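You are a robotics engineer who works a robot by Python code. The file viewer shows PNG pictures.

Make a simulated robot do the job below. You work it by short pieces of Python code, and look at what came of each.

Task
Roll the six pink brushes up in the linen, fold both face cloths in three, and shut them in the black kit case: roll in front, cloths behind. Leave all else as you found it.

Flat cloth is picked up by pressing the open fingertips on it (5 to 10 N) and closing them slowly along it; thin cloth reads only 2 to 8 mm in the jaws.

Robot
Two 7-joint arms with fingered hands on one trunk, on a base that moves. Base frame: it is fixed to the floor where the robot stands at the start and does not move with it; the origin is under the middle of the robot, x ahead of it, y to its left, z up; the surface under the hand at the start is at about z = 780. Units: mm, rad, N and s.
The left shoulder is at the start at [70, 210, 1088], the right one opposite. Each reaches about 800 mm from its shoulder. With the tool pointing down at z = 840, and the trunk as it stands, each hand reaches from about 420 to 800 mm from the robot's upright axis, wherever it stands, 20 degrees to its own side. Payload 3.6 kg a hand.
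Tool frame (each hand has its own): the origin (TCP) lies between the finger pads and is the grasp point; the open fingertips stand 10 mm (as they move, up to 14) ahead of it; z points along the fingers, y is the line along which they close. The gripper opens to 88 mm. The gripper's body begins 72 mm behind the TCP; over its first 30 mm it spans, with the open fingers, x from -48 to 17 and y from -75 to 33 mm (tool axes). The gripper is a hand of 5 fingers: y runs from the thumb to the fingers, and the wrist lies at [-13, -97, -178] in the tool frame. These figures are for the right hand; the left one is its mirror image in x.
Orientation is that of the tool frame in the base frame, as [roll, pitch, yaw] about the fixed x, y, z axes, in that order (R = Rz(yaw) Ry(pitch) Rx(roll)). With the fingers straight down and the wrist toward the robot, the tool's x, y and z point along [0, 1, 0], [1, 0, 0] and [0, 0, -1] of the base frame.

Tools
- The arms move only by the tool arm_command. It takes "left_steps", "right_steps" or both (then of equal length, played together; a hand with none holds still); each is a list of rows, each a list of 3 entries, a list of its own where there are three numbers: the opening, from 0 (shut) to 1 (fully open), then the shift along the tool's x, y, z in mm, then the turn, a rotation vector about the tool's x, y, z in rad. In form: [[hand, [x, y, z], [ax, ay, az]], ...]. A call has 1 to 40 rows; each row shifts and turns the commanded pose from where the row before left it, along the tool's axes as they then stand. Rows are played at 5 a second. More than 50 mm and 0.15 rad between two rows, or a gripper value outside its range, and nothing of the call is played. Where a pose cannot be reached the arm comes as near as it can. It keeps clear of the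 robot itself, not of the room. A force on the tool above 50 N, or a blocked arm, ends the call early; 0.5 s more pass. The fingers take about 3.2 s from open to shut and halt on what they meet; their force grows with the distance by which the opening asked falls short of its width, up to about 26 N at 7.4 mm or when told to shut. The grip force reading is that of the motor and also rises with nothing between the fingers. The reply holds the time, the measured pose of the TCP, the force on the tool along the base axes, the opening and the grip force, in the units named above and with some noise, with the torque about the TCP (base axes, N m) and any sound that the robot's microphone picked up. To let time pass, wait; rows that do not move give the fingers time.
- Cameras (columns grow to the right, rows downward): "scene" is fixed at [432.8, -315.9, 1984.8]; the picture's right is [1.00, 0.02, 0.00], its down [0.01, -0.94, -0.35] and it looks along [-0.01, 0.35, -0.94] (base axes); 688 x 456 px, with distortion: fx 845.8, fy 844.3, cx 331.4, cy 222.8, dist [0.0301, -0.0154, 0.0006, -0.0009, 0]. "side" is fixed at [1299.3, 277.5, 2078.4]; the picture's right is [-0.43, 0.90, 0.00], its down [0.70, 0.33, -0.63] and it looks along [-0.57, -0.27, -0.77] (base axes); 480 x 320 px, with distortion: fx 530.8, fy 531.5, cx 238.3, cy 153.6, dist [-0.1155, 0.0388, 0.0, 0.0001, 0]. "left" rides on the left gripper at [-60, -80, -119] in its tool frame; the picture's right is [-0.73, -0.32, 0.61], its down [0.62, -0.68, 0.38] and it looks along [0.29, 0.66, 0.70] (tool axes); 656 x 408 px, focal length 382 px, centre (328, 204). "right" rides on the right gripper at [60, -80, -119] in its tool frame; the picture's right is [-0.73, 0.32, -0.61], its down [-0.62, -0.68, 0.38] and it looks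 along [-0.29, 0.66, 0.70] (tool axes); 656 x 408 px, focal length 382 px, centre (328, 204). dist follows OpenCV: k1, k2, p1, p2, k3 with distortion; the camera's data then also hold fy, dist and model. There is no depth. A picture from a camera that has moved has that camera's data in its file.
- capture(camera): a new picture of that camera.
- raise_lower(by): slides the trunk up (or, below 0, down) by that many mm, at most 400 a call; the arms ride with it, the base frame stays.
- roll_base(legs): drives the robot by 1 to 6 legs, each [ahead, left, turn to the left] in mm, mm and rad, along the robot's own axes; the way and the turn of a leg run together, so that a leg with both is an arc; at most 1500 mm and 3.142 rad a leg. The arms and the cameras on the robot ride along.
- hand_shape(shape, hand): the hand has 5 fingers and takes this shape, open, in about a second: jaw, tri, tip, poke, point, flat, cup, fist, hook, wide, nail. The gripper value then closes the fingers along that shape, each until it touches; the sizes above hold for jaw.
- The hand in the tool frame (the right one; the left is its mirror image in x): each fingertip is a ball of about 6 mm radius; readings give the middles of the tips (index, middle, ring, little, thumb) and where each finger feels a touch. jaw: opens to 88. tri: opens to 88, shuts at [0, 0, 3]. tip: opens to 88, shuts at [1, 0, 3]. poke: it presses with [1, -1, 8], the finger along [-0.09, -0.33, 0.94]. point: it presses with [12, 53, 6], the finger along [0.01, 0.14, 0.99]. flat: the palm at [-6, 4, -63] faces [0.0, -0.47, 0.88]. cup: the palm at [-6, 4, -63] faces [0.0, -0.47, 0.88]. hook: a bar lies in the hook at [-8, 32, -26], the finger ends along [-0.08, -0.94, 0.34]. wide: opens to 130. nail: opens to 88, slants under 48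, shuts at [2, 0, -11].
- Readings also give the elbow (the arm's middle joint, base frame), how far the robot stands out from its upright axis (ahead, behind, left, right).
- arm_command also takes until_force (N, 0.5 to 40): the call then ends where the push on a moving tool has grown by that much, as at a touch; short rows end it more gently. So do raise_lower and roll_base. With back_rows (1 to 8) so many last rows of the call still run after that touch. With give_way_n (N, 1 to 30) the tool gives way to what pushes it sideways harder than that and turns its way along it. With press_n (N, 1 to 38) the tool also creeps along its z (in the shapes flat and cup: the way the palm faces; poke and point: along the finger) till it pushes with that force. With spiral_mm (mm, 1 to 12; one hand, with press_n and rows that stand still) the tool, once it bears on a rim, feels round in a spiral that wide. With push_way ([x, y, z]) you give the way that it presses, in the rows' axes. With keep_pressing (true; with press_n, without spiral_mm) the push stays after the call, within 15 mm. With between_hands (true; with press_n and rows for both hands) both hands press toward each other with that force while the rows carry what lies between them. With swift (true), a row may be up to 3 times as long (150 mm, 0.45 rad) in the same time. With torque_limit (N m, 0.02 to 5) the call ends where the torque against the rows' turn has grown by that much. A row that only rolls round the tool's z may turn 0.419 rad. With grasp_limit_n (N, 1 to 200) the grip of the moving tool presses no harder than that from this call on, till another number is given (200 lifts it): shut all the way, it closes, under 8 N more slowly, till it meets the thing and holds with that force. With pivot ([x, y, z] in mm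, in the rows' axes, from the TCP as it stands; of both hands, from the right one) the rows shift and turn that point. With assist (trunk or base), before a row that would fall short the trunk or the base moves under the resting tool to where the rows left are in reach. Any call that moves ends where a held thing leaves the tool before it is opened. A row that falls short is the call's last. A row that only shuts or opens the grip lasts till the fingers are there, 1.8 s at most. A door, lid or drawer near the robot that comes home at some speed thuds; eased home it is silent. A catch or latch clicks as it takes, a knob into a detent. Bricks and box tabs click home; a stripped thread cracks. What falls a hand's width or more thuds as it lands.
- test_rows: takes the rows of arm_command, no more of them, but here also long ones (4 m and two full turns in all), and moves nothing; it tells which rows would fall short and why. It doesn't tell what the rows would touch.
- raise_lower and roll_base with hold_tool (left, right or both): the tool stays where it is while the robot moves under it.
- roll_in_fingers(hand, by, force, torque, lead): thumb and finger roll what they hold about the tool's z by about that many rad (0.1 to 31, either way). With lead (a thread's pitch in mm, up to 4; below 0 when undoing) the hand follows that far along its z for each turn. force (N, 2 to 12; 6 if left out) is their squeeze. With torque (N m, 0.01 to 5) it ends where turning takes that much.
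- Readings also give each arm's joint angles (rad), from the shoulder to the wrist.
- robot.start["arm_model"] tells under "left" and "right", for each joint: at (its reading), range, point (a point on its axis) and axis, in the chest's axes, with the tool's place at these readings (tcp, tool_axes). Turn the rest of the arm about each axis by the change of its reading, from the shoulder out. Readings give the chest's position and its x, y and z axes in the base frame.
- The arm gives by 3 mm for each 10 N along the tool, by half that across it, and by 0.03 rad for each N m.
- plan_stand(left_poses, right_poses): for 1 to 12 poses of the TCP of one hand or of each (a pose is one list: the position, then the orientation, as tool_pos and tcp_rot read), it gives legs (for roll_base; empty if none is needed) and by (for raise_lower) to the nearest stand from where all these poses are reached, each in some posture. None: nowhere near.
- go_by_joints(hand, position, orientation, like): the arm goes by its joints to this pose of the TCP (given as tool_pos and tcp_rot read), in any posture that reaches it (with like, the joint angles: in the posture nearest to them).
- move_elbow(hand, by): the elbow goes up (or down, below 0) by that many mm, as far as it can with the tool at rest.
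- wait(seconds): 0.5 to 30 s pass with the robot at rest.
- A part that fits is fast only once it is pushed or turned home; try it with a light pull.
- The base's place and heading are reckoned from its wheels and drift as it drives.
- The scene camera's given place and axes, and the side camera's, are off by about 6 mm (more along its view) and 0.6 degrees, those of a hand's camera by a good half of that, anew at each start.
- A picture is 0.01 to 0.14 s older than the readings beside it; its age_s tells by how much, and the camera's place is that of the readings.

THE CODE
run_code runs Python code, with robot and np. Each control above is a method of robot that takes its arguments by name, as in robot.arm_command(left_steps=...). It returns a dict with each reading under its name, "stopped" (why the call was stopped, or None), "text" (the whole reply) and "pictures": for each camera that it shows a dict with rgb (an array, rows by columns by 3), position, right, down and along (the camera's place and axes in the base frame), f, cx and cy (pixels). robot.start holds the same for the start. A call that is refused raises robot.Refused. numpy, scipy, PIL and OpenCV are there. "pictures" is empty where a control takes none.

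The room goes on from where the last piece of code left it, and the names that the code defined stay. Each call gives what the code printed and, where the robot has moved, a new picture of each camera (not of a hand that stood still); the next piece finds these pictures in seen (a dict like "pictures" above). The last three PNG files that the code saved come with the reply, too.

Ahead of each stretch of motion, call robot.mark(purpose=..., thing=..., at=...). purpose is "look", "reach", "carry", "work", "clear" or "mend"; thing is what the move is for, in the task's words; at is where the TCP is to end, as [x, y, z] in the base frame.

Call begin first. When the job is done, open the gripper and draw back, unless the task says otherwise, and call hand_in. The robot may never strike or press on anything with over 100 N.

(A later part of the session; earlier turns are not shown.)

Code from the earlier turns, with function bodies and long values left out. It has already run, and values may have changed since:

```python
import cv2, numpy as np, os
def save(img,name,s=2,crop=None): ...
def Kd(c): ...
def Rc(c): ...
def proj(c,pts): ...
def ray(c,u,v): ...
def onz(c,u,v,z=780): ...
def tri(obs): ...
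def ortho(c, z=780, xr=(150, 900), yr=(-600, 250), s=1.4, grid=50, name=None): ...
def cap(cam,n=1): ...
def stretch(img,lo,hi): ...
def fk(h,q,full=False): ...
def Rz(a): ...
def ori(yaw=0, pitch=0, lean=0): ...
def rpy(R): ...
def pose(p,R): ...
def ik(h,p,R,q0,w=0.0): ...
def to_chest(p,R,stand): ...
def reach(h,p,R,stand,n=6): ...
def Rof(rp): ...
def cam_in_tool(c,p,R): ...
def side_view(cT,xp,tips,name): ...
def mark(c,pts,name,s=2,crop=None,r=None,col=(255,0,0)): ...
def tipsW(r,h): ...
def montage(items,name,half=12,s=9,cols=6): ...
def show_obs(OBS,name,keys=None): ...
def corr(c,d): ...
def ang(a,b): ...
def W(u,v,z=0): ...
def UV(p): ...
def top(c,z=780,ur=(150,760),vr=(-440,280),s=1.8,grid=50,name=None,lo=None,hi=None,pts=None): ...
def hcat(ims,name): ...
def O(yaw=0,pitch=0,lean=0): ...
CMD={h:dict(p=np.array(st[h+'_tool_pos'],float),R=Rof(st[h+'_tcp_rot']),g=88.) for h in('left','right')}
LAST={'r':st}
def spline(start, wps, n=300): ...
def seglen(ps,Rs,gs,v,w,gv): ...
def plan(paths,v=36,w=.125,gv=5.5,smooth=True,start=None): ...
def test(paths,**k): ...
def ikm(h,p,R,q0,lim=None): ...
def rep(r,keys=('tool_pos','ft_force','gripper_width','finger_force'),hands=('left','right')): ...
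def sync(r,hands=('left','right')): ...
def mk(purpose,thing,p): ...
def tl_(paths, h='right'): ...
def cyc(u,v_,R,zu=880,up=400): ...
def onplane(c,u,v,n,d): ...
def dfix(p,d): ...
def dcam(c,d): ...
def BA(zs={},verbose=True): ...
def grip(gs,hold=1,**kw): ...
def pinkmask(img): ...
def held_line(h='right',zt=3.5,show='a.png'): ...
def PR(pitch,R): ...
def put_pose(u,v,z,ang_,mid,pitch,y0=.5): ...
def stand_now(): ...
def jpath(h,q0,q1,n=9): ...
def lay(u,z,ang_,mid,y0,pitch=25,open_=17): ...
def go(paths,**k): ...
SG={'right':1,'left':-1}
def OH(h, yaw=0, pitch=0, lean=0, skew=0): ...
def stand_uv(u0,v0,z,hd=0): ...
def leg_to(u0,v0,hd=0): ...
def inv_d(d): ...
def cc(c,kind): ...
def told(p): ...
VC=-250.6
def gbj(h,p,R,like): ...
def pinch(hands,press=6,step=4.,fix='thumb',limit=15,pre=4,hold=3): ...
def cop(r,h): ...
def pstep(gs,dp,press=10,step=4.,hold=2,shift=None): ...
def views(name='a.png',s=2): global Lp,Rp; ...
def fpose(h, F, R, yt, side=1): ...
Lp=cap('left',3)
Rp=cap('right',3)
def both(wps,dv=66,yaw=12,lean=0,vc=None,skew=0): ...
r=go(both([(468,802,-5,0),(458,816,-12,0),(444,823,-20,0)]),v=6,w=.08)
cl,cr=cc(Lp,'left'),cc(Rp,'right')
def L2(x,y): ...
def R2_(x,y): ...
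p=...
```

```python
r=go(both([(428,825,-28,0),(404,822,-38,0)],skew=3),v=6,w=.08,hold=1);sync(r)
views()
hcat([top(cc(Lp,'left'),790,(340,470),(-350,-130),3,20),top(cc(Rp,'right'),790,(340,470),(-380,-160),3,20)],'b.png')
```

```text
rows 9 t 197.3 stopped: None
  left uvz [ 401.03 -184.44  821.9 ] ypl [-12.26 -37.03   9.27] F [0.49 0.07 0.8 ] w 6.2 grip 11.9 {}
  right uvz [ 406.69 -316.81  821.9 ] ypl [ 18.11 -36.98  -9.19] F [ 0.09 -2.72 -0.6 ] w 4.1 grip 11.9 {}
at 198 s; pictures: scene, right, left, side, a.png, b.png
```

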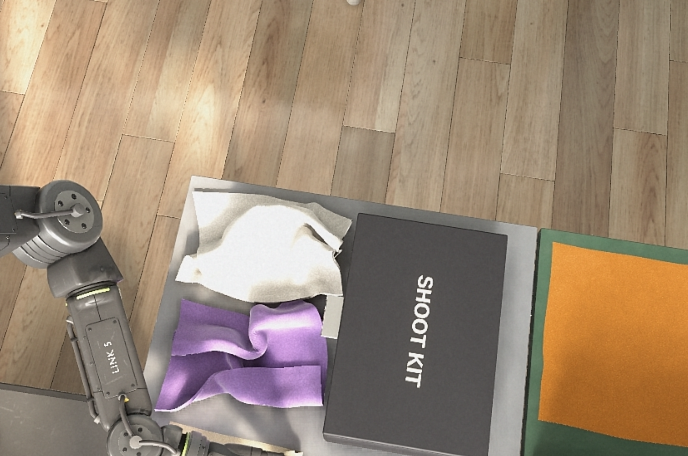

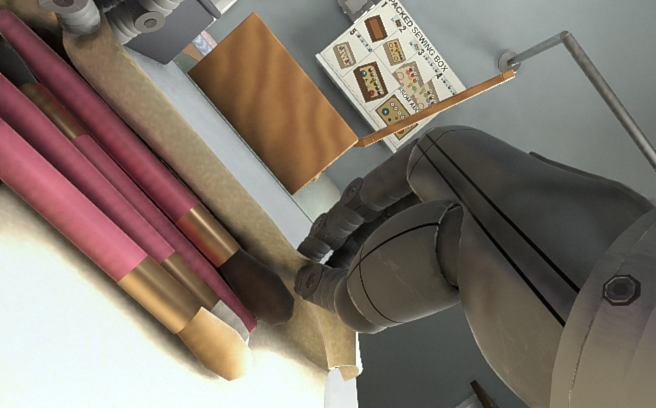

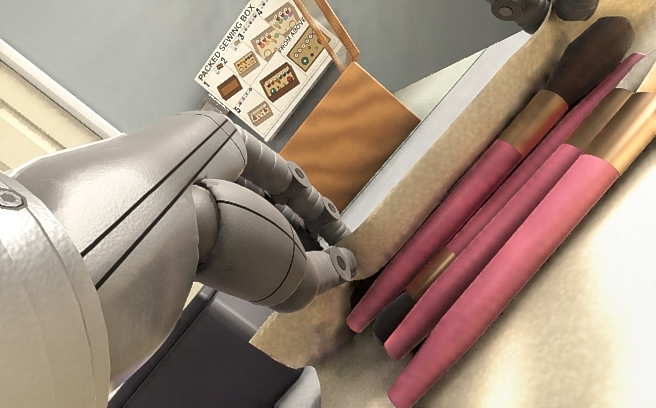

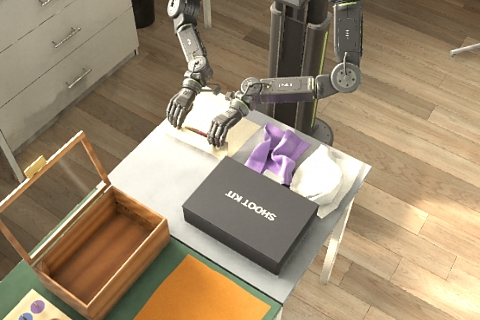

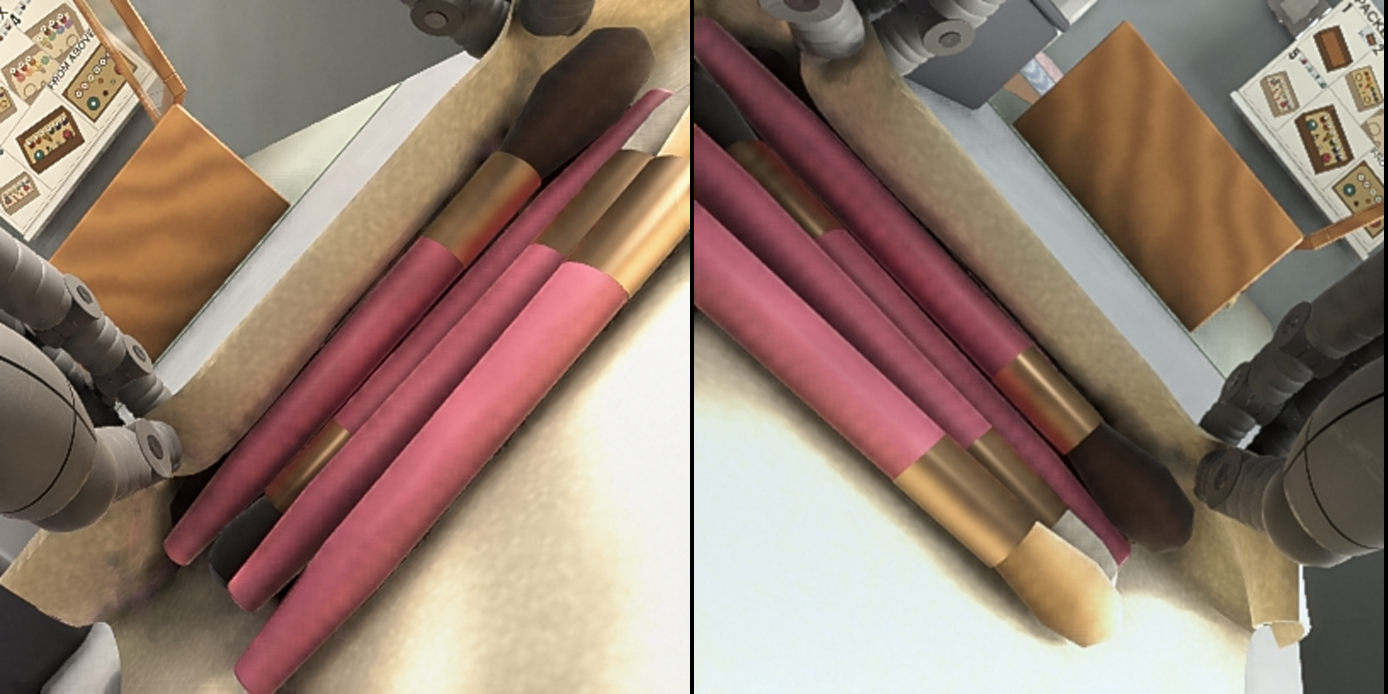

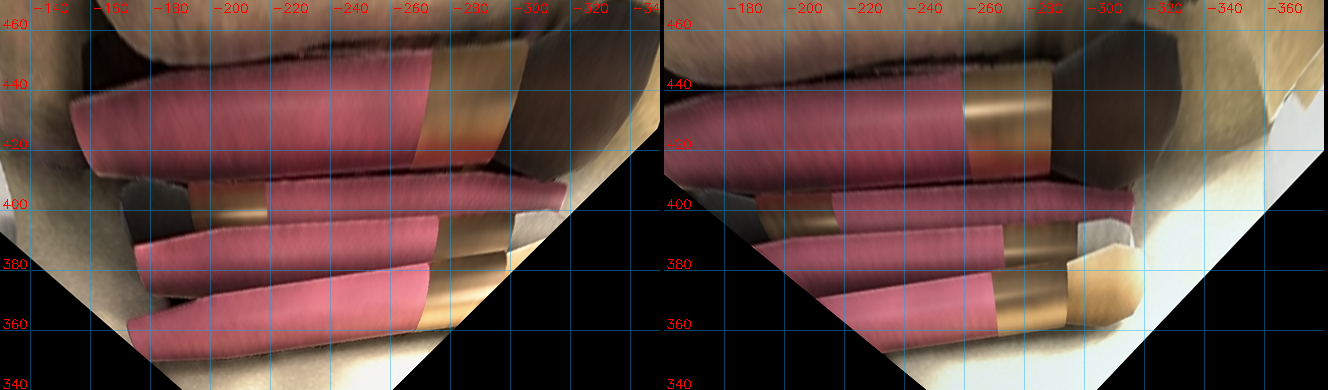

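```python
r=go(both([(400,822,-38,14),(388,821,-36,24),(372,821,-30,30)],skew=3),v=6,w=.08,gv=5,hold=2);sync(r)
views()
```

```text
rows 10 t 199.7 stopped: None
  left uvz [ 368.54 -184.83  821.1 ] ypl [-10.98 -29.3    6.97] F [0.31 0.65 0.5 ] w 30.1 grip 0.1 {}
  right uvz [ 375.58 -316.9   820.5 ] ypl [ 16.93 -29.52  -7.12] F [ 0.9 -2.7 -0.6] w 30.4 grip 0.0 {}
at 200 s; pictures: scene, right, left, side, a.png
```

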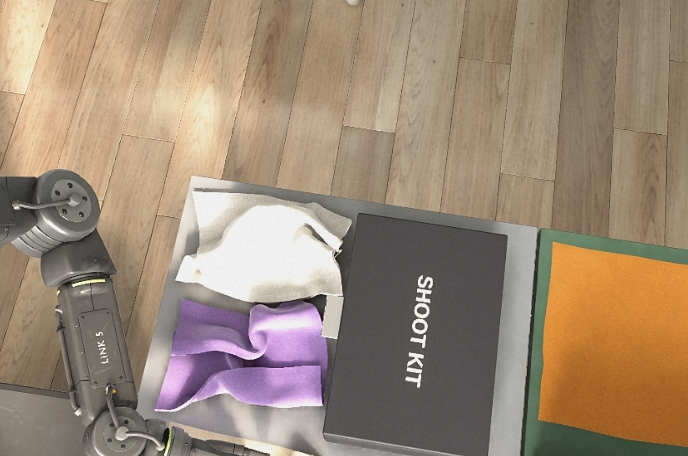

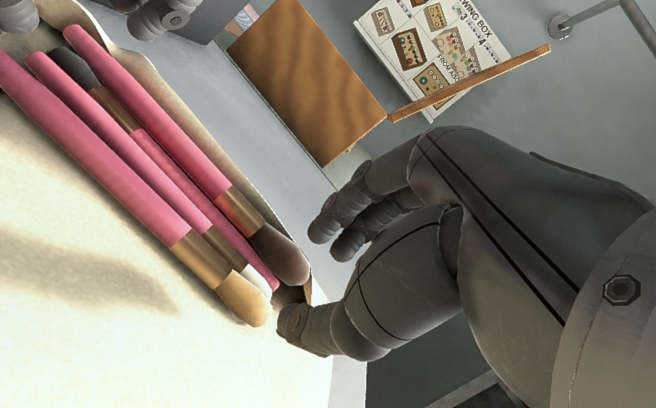

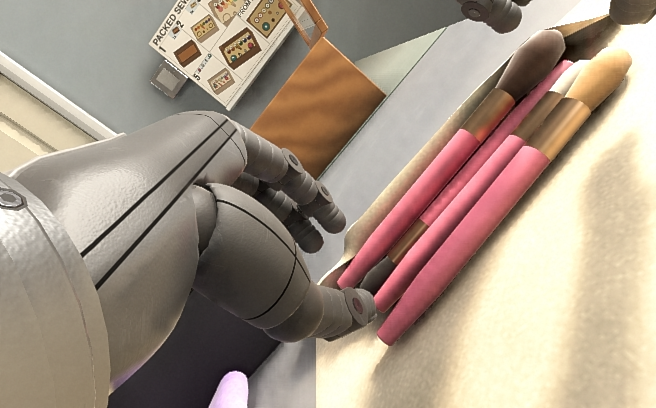

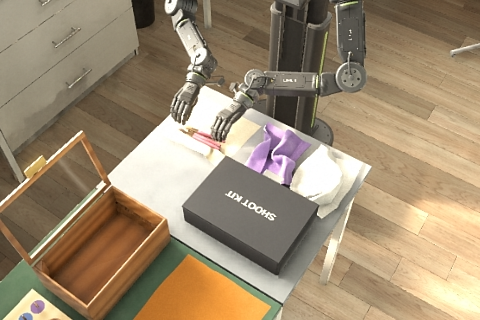

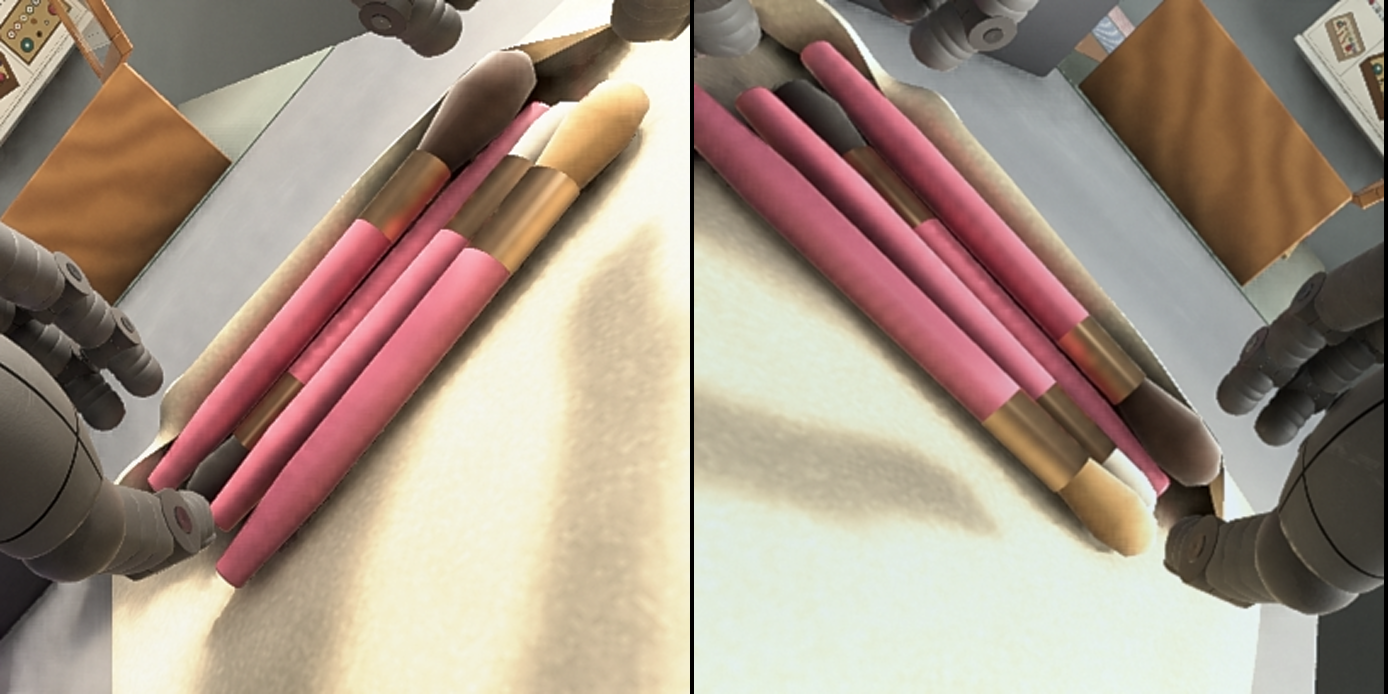

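```python
Sp=cap('side',8)
a=cv2.resize(Sp['rgb'][100:180,150:260],None,fx=6,fy=6,interpolation=cv2.INTER_CUBIC)
hcat([a,stretch(a,170,255)],'a.png')
top(cc(Sp,'side'),781.5,(320,540),(-400,-100),4,20,'b.png',150,255)
save(Rp['rgb'],'c.png',3,(0,0,436,380))
```

```text
at 200 s; pictures: a.png, b.png, c.png
```

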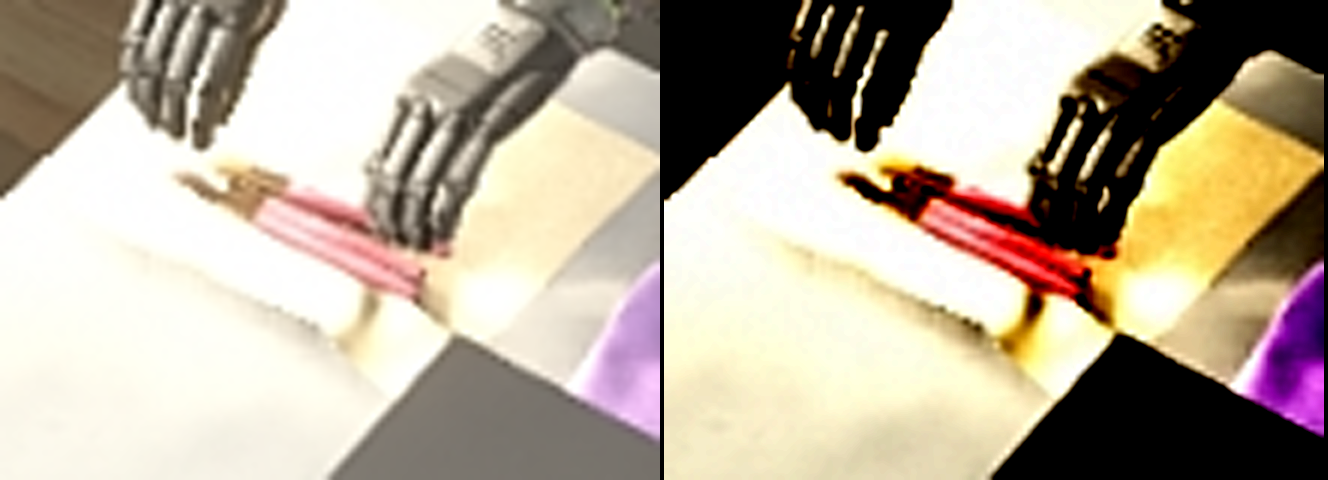

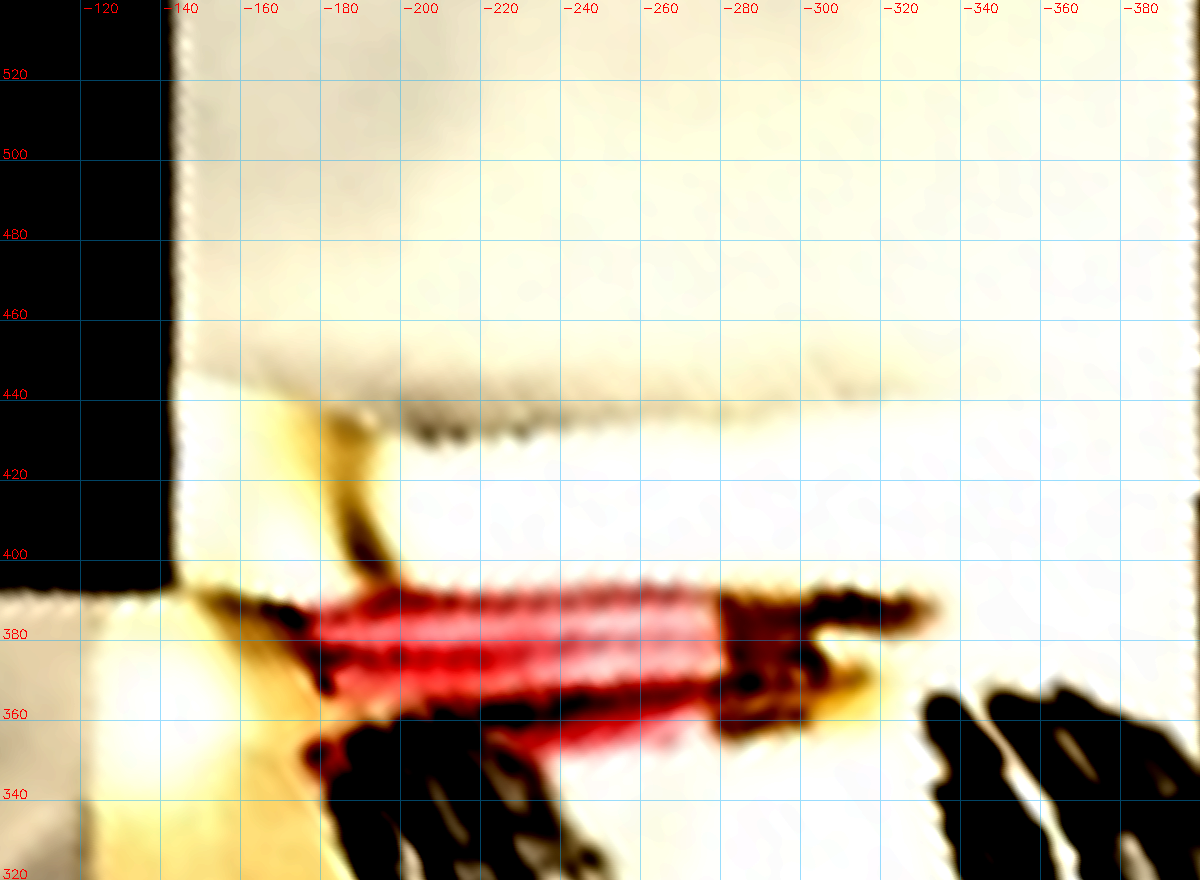

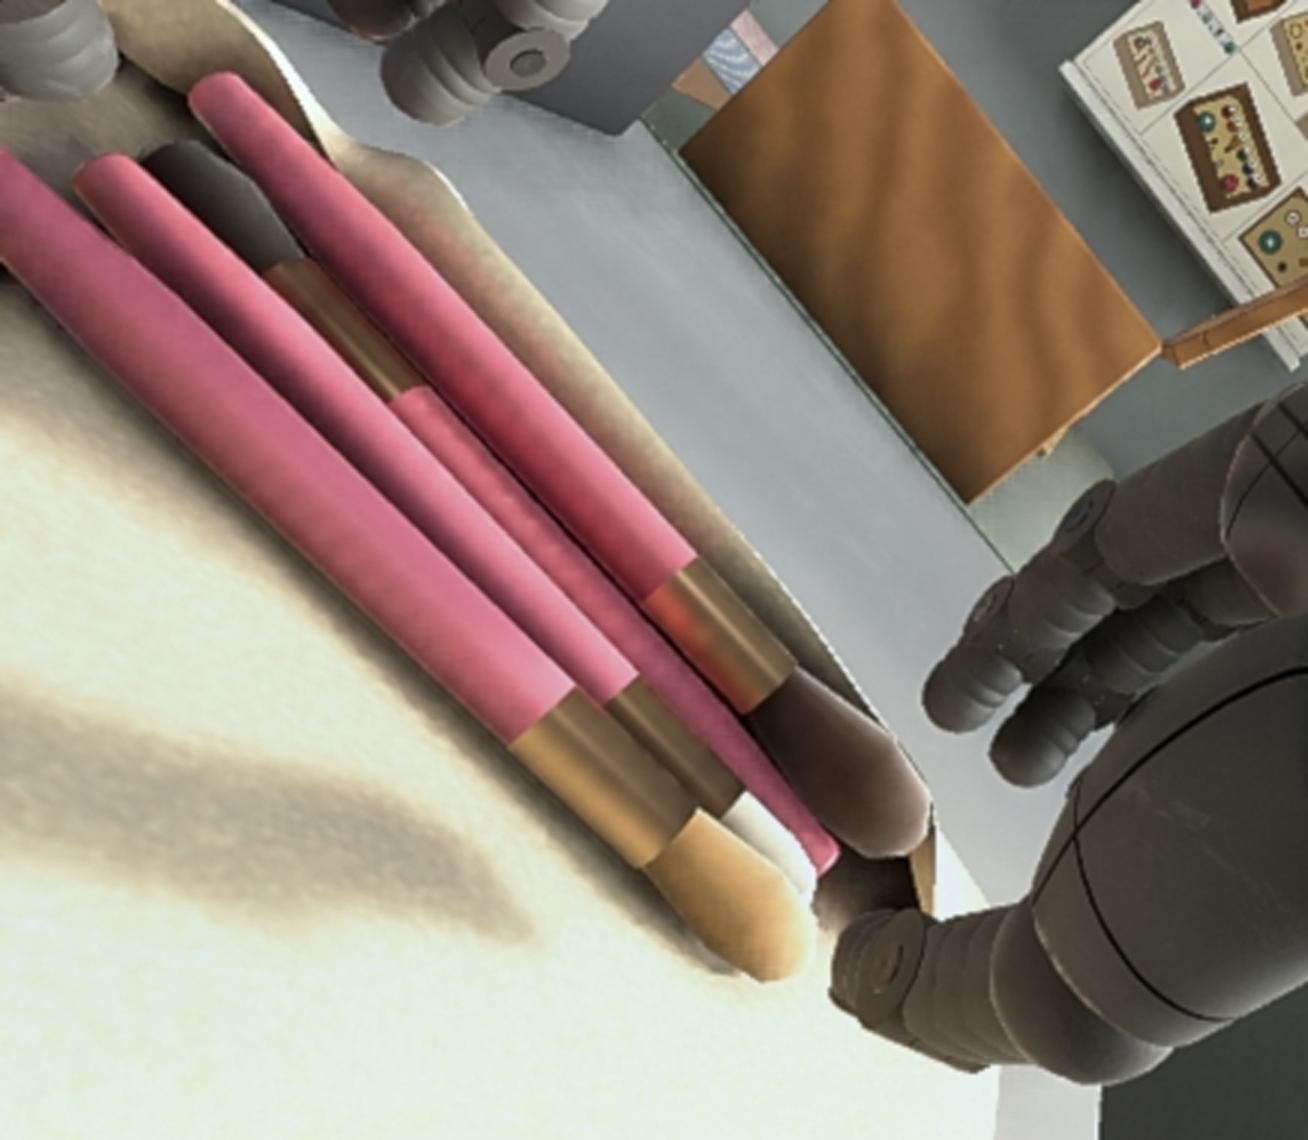

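```python
mk('mend','linen',W(440,VC,805))
r=go(both([(385,842,-18,36),(440,845,8,44)],skew=2),v=[14,22],w=.13,hold=1);sync(r)
views()
Sp=cap('side',6)
hcat([top(cc(Lp,'left'),800,(340,480),(-350,-110),2.8,20),top(cc(Rp,'right'),800,(340,480),(-400,-160),2.8,20)],'b.png')
```

```text
rows 7 t 201.8 stopped: None
  left uvz [ 437.7  -184.35  845.2 ] ypl [-9.88  7.88 -1.91] F [-0.17 -0.23 -0.5 ] w 43.2 grip 0.1 {}
  right uvz [ 442.63 -316.52  844.8 ] ypl [13.91  7.99  1.91] F [-0.35 -0.35  0.2 ] w 43.0 grip 0.1 {}
at 202 s; pictures: scene, right, left, side, a.png, b.png
```

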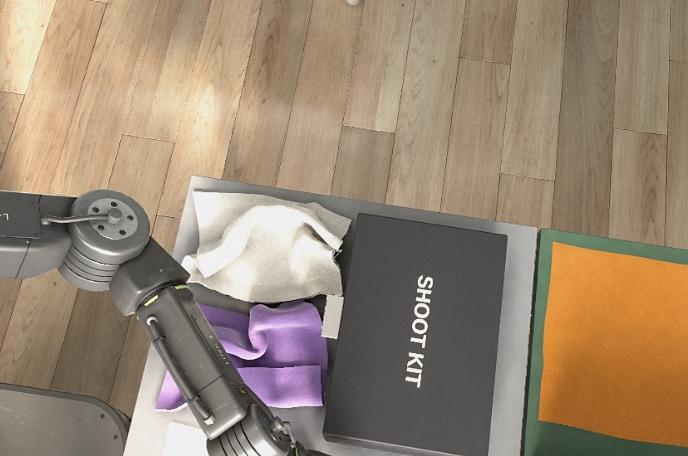

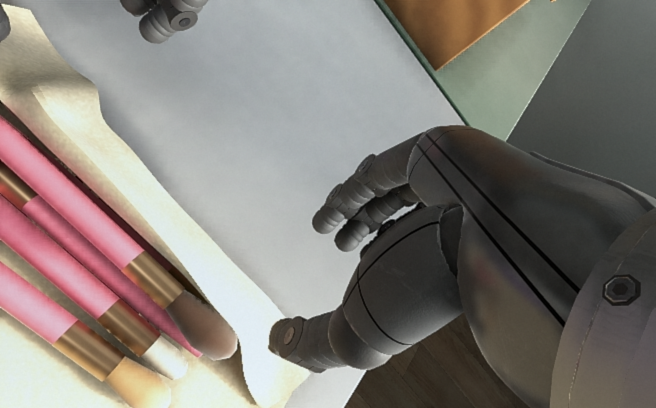

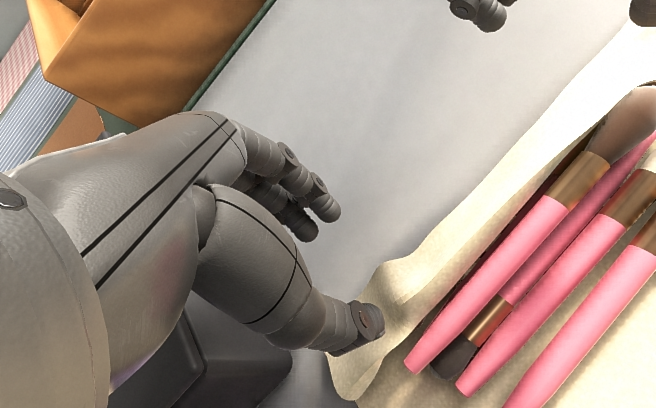

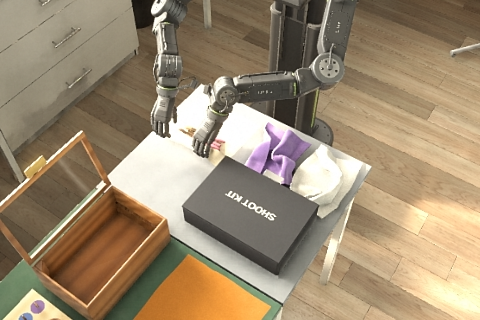

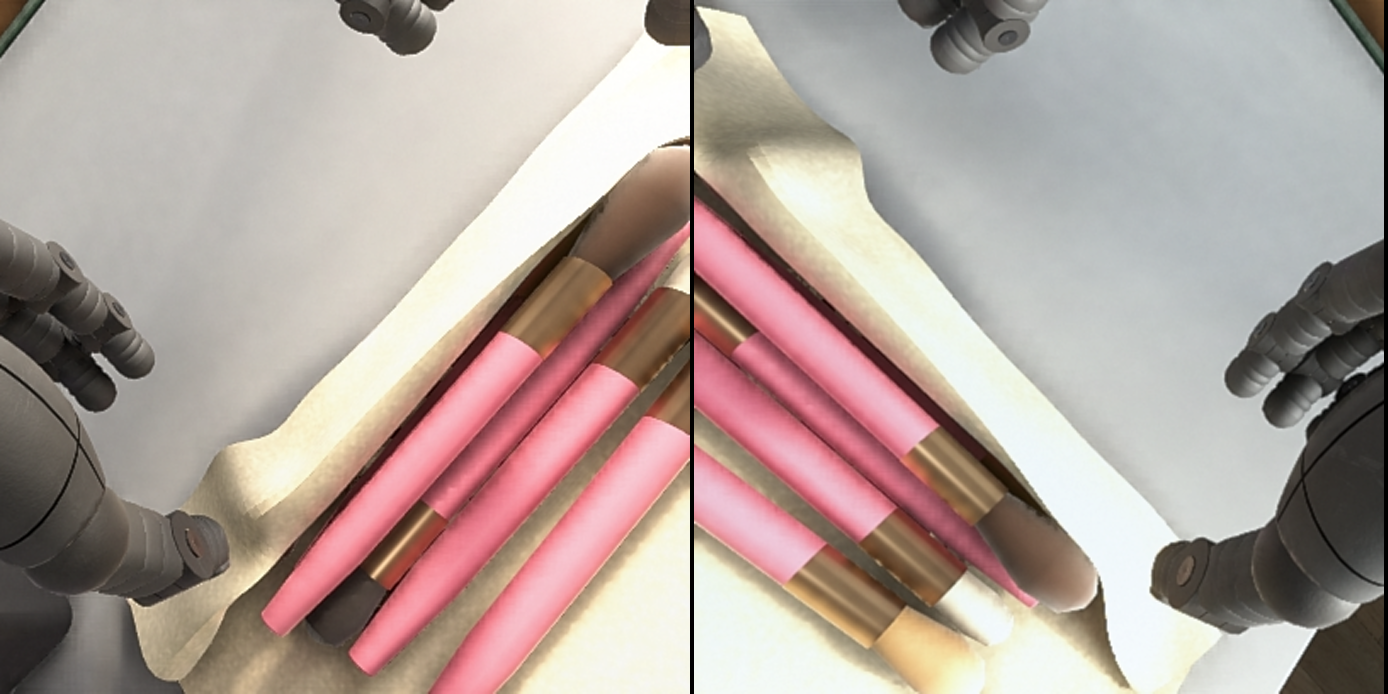

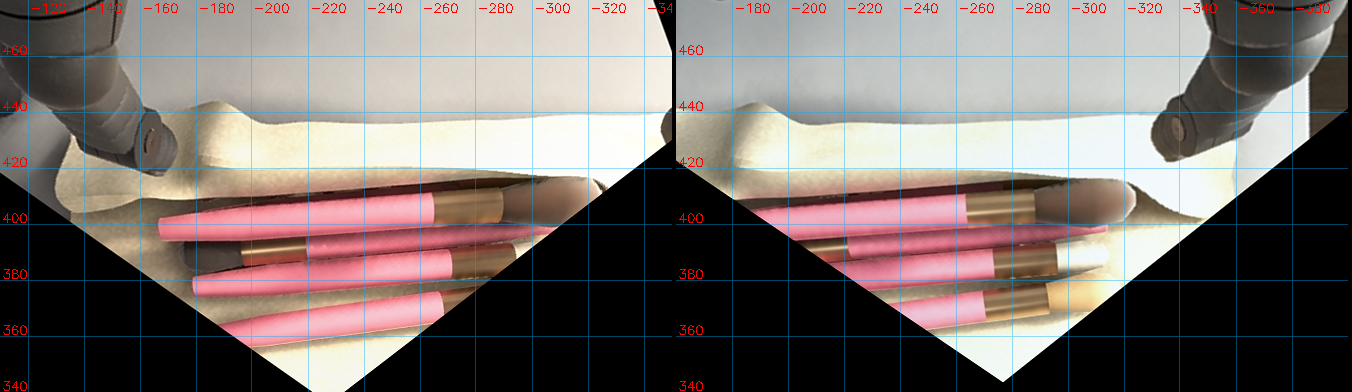

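```python
def tips2(T,F,h,v,yaw=12,lean=0,skew=0,gmin=None):
    # hand pose from where thumb tip T=(u,z) and fingertips F=(u,z) are to stand
    T=np.array(T,float);F=np.array(F,float);d=F-T;L=np.linalg.norm(d)/np.cos(np.radians(yaw));pt=np.degrees(np.arctan2(-d[1],d[0]))
    R=OH(h,yaw,pt,lean,skew);m=(T+F)/2
    return W(m[0]+(VC-v)*np.sin(np.radians(skew)),v,m[1])-R@np.array([-SG[h]*1.,0,2.8]),R,float(np.clip(L-12,0,88))
def both2(wps,dv=66,**k):
    return {h:[tips2(T,F,h,VC-SG[h]*dv,**k) for T,F in wps] for h in('left','right')}
pth=both2([((416,832),(460,812)),((415,810.5),(458,788.6))],skew=1)
print([(UV(p),g) for p,R,g in pth['right']])
r=go(pth,v=[16,7],w=.13,hold=1);sync(r);print(UV(tipsW(r,'left')),UV(tipsW(r,'right')))
views()
```

```text
[(array([ 440.1 , -315.61,  824.64]), 37.411953633704684), (array([ 438.72, -315.6 ,  802.14]), 37.33373368742906)]
rows 7 t 203.5 stopped: None
  left uvz [ 436.77 -185.59  801.6 ] ypl [-12.62  26.37  -6.21] F [ 0.21 -0.78  0.9 ] w 37.5 grip 0.0 {'left_touch': [None, [9.8, 27.3, 9.3], None, None, None]}
  right uvz [ 438.91 -315.95  801.9 ] ypl [14.73 26.22  5.81] F [-0.58  0.52 -0.5 ] w 37.3 grip 0.1 {}
[[ 455.46 -195.63  788.57]
 [ 458.48 -180.36  786.42]
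 [ 464.39 -168.54  787.44]
 [ 470.81 -155.29  795.6 ]
 [ 414.36 -180.99  810.85]] [[ 457.44 -305.55  789.35]
 [ 462.27 -318.6   787.34]
 [ 465.29 -332.45  787.48]
 [ 473.75 -344.27  795.05]
 [ 415.88 -322.21  811.39]]
at 203 s; pictures: scene, right, left, side, a.png
```

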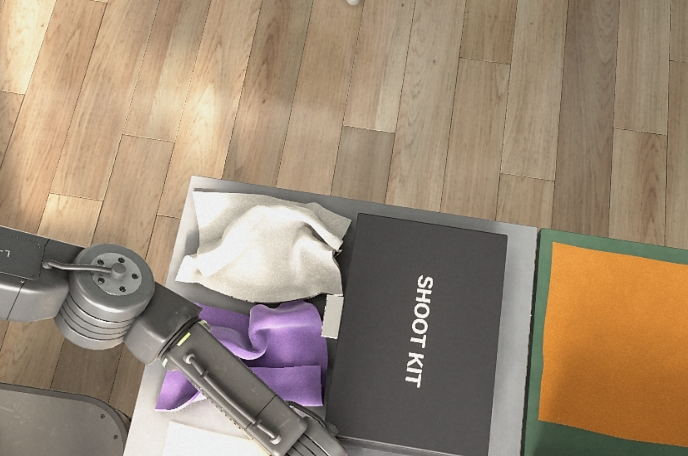

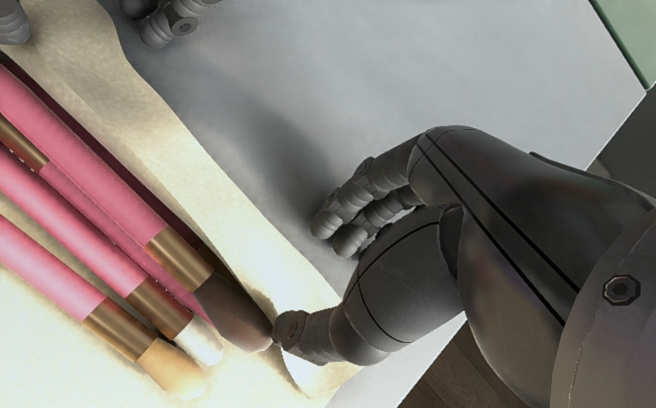

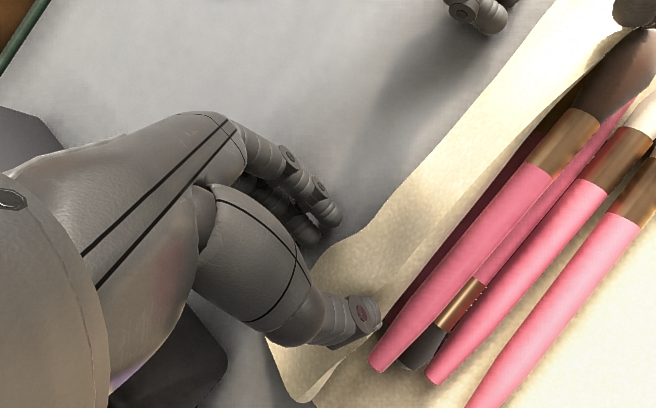

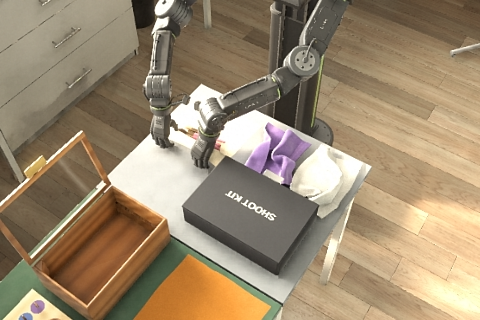

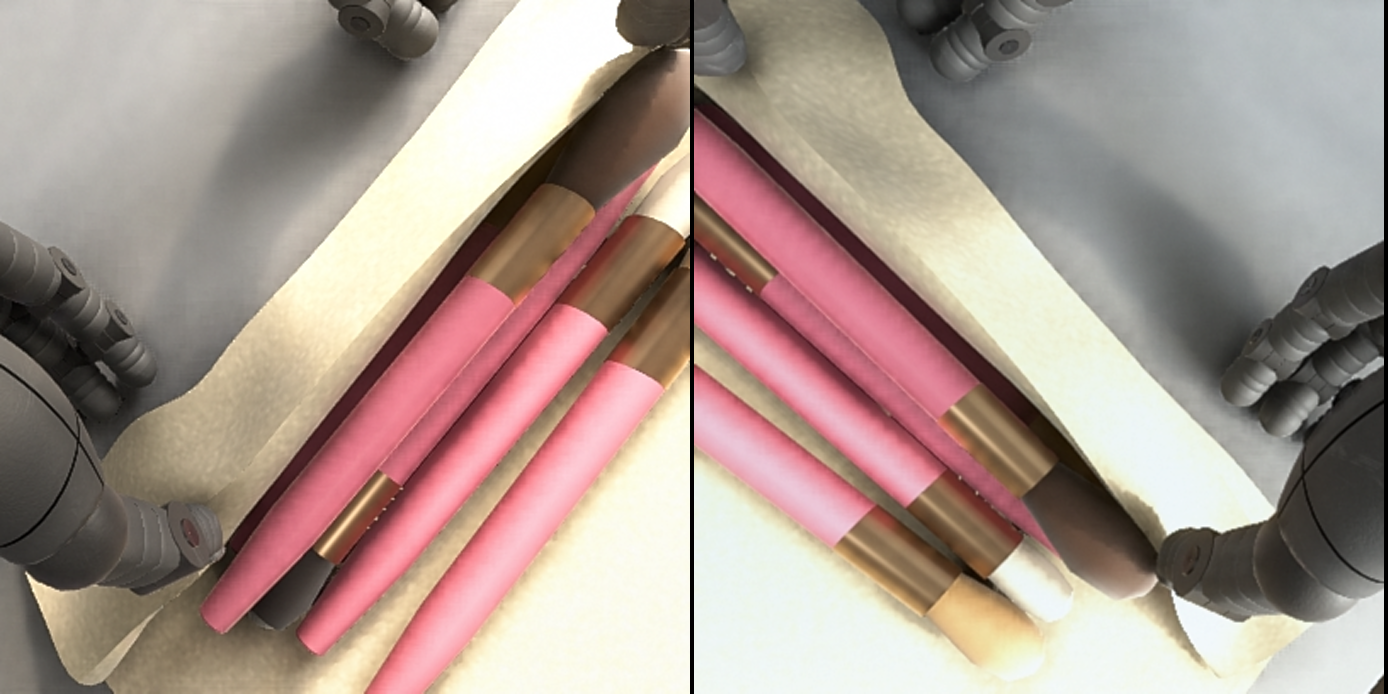

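```python
print(UV(cc(Lp,'left')['position']),UV(cc(Rp,'right')['position']))
hcat([top(cc(Lp,'left'),800,(380,480),(-290,-120),4,10),top(cc(Rp,'right'),800,(380,480),(-380,-210),4,10)],'b.png')
Sp=cap('side',6);top(cc(Sp,'side'),781.5,(380,480),(-400,-120),4,10,'a.png',120,255)
```

```text
[ 406.92 -224.27  955.62] [ 411.38 -273.88  953.93]
at 203 s; pictures: b.png, a.png
```

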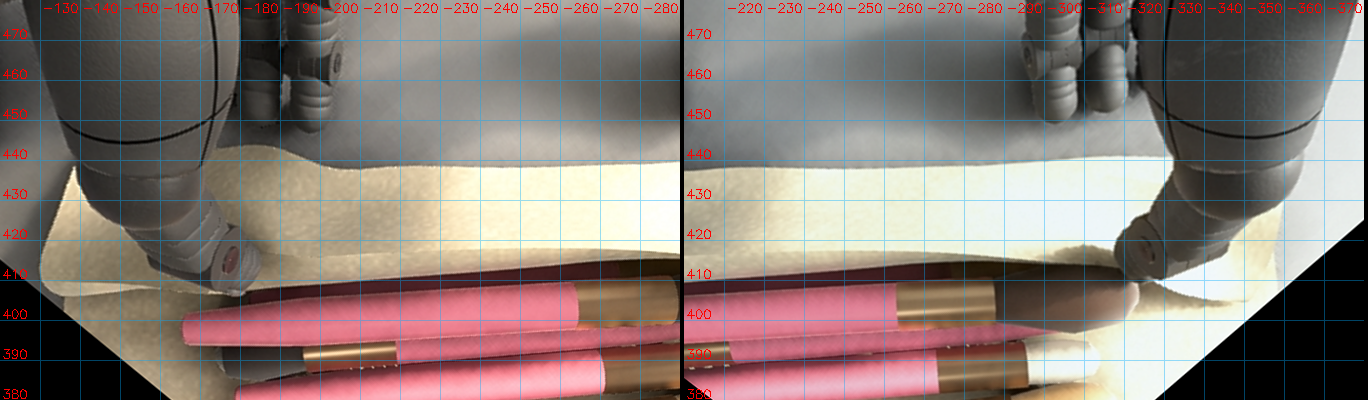

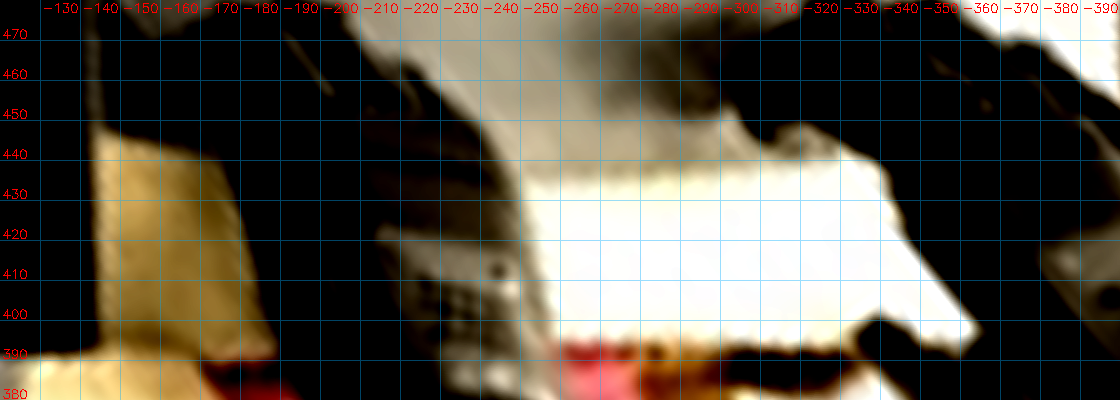

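```python
mk('work','linen',W(428,VC,808))
pth={'left':[tips2((415,809),(452,789.3),'left',VC+66,skew=1),tips2((413,807),(445,789.3),'left',VC+66,skew=1)],
     'right':[tips2((415,805),(458,788.9),'right',VC-66,skew=1),tips2((415,802),(452,788.6),'right',VC-66,skew=1)]}
print([(UV(p),g) for h in pth for p,R,g in pth[h]])
r=go(pth,v=4,w=.06,gv=3.3,hold=1);sync(r);print(UV(tipsW(r,'left')),UV(tipsW(r,'right')))
views()
Sp=cap('side',6);top(cc(Sp,'side'),781.5,(380,480),(-400,-120),4,10,'b.png',120,255)
```

```text
[(array([ 433.5 , -185.56,  801.72]), 30.854122778448684), (array([ 429.04, -185.56,  800.7 ]), 25.38594859792866), (array([ 438.42, -315.61,  799.65]), 34.94102196592481), (array([ 435.39, -315.61,  798.  ]), 28.23088854149971)]
rows 5 t 205.0 stopped: None
  left uvz [ 428.99 -185.62  800.5 ] ypl [-12.61  28.19  -6.31] F [ 0.33 -0.86 -0.2 ] w 17.5 grip 1.2 {}
  right uvz [ 435.81 -315.49  797.9 ] ypl [13.61 19.63  4.5 ] F [-0.64  0.21  0.1 ] w 28.5 grip 0.1 {}
[[ 437.76 -193.37  792.75]
 [ 440.52 -179.73  791.15]
 [ 440.32 -165.35  794.04]
 [ 448.45 -151.52  800.45]
 [ 418.36 -184.61  804.86]] [[ 451.35 -306.81  788.24]
 [ 454.04 -320.16  787.93]
 [ 458.12 -334.09  788.39]
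 [ 467.25 -346.53  797.01]
 [ 415.62 -320.51  802.97]]
at 205 s; pictures: scene, right, left, side, a.png, b.png
```

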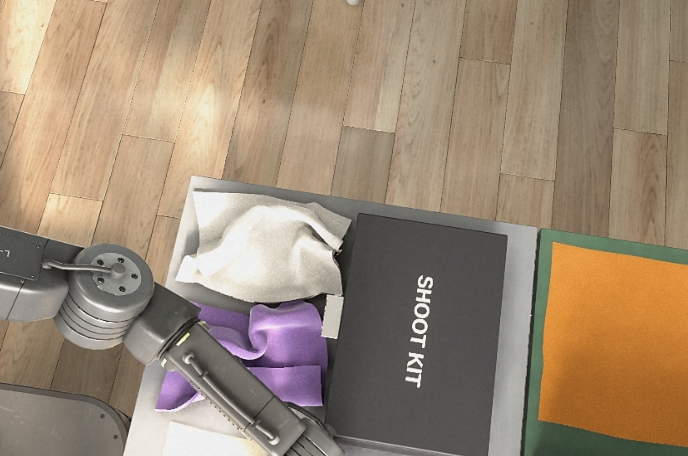

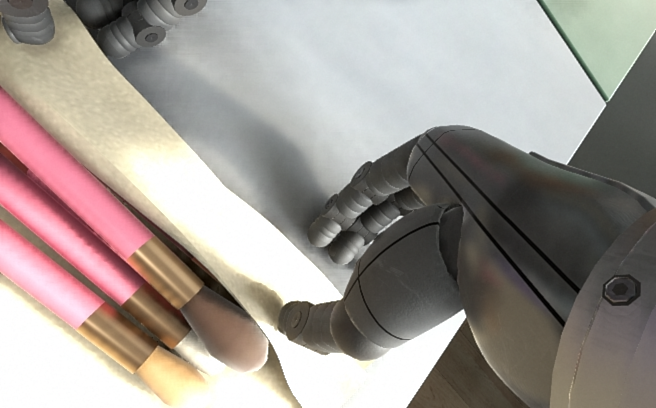

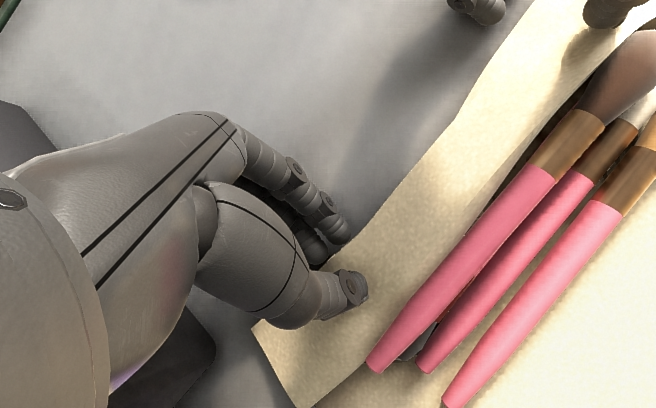

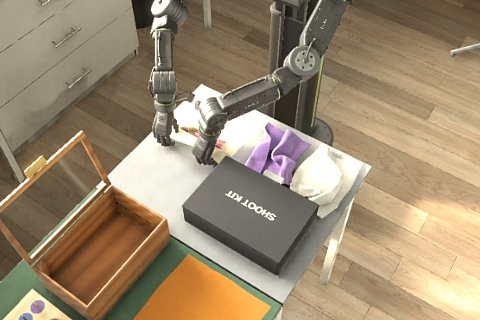

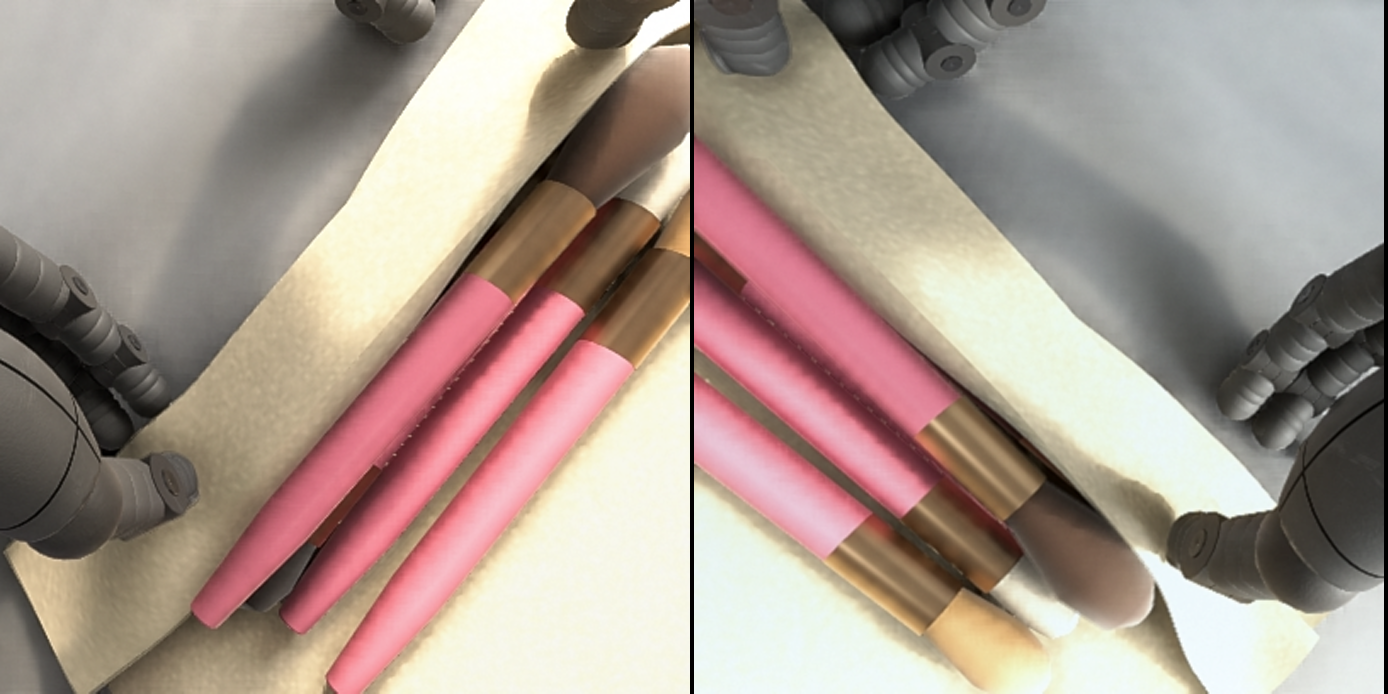

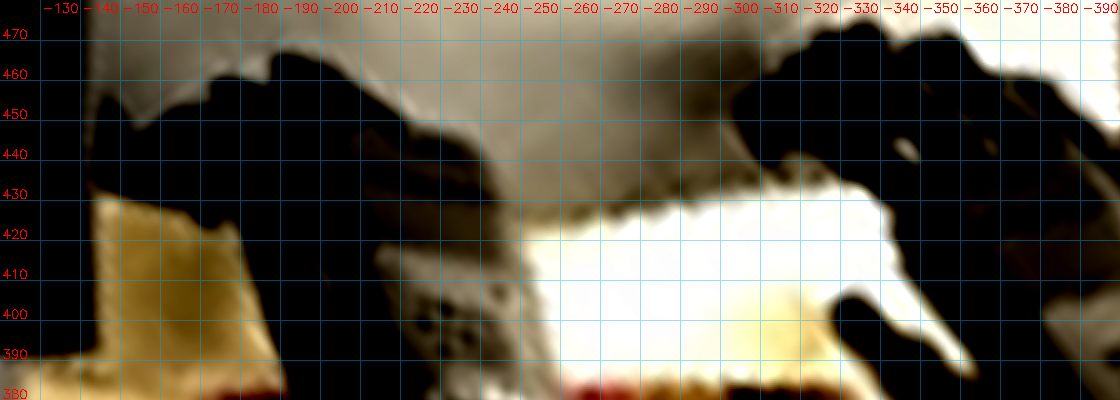

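```python
cl,cr=cc(Lp,'left'),cc(Rp,'right')
def overlay(c,items,crop,s=5,lo=None,hi=None):
    x0,y0,x1,y1=crop;im=cv2.resize(np.ascontiguousarray(c['rgb'][y0:y1,x0:x1]),None,fx=s,fy=s,interpolation=cv2.INTER_CUBIC)
    if lo is not None: im=stretch(im,lo,hi)
    for p,rad,col in items:
        u,v=proj(c,p)[0];rr=max(2,int(rad*c['f']*s/np.linalg.norm(p-c['position'])))
        cv2.circle(im,(int((u-x0)*s),int((v-y0)*s)),rr,col,1)
    return im
it=[(p,6,(255,0,0)) for p in tipsW(r,'left')]
hcat([overlay(cl,it,(260,170,400,310)),overlay(cr,it,(40,0,180,140))],'a.png')
hcat([top(cl,795,(380,480),(-290,-120),4,10),top(cr,795,(380,480),(-380,-210),4,10)],'b.png')
```

```text
at 205 s; pictures: a.png, b.png
```

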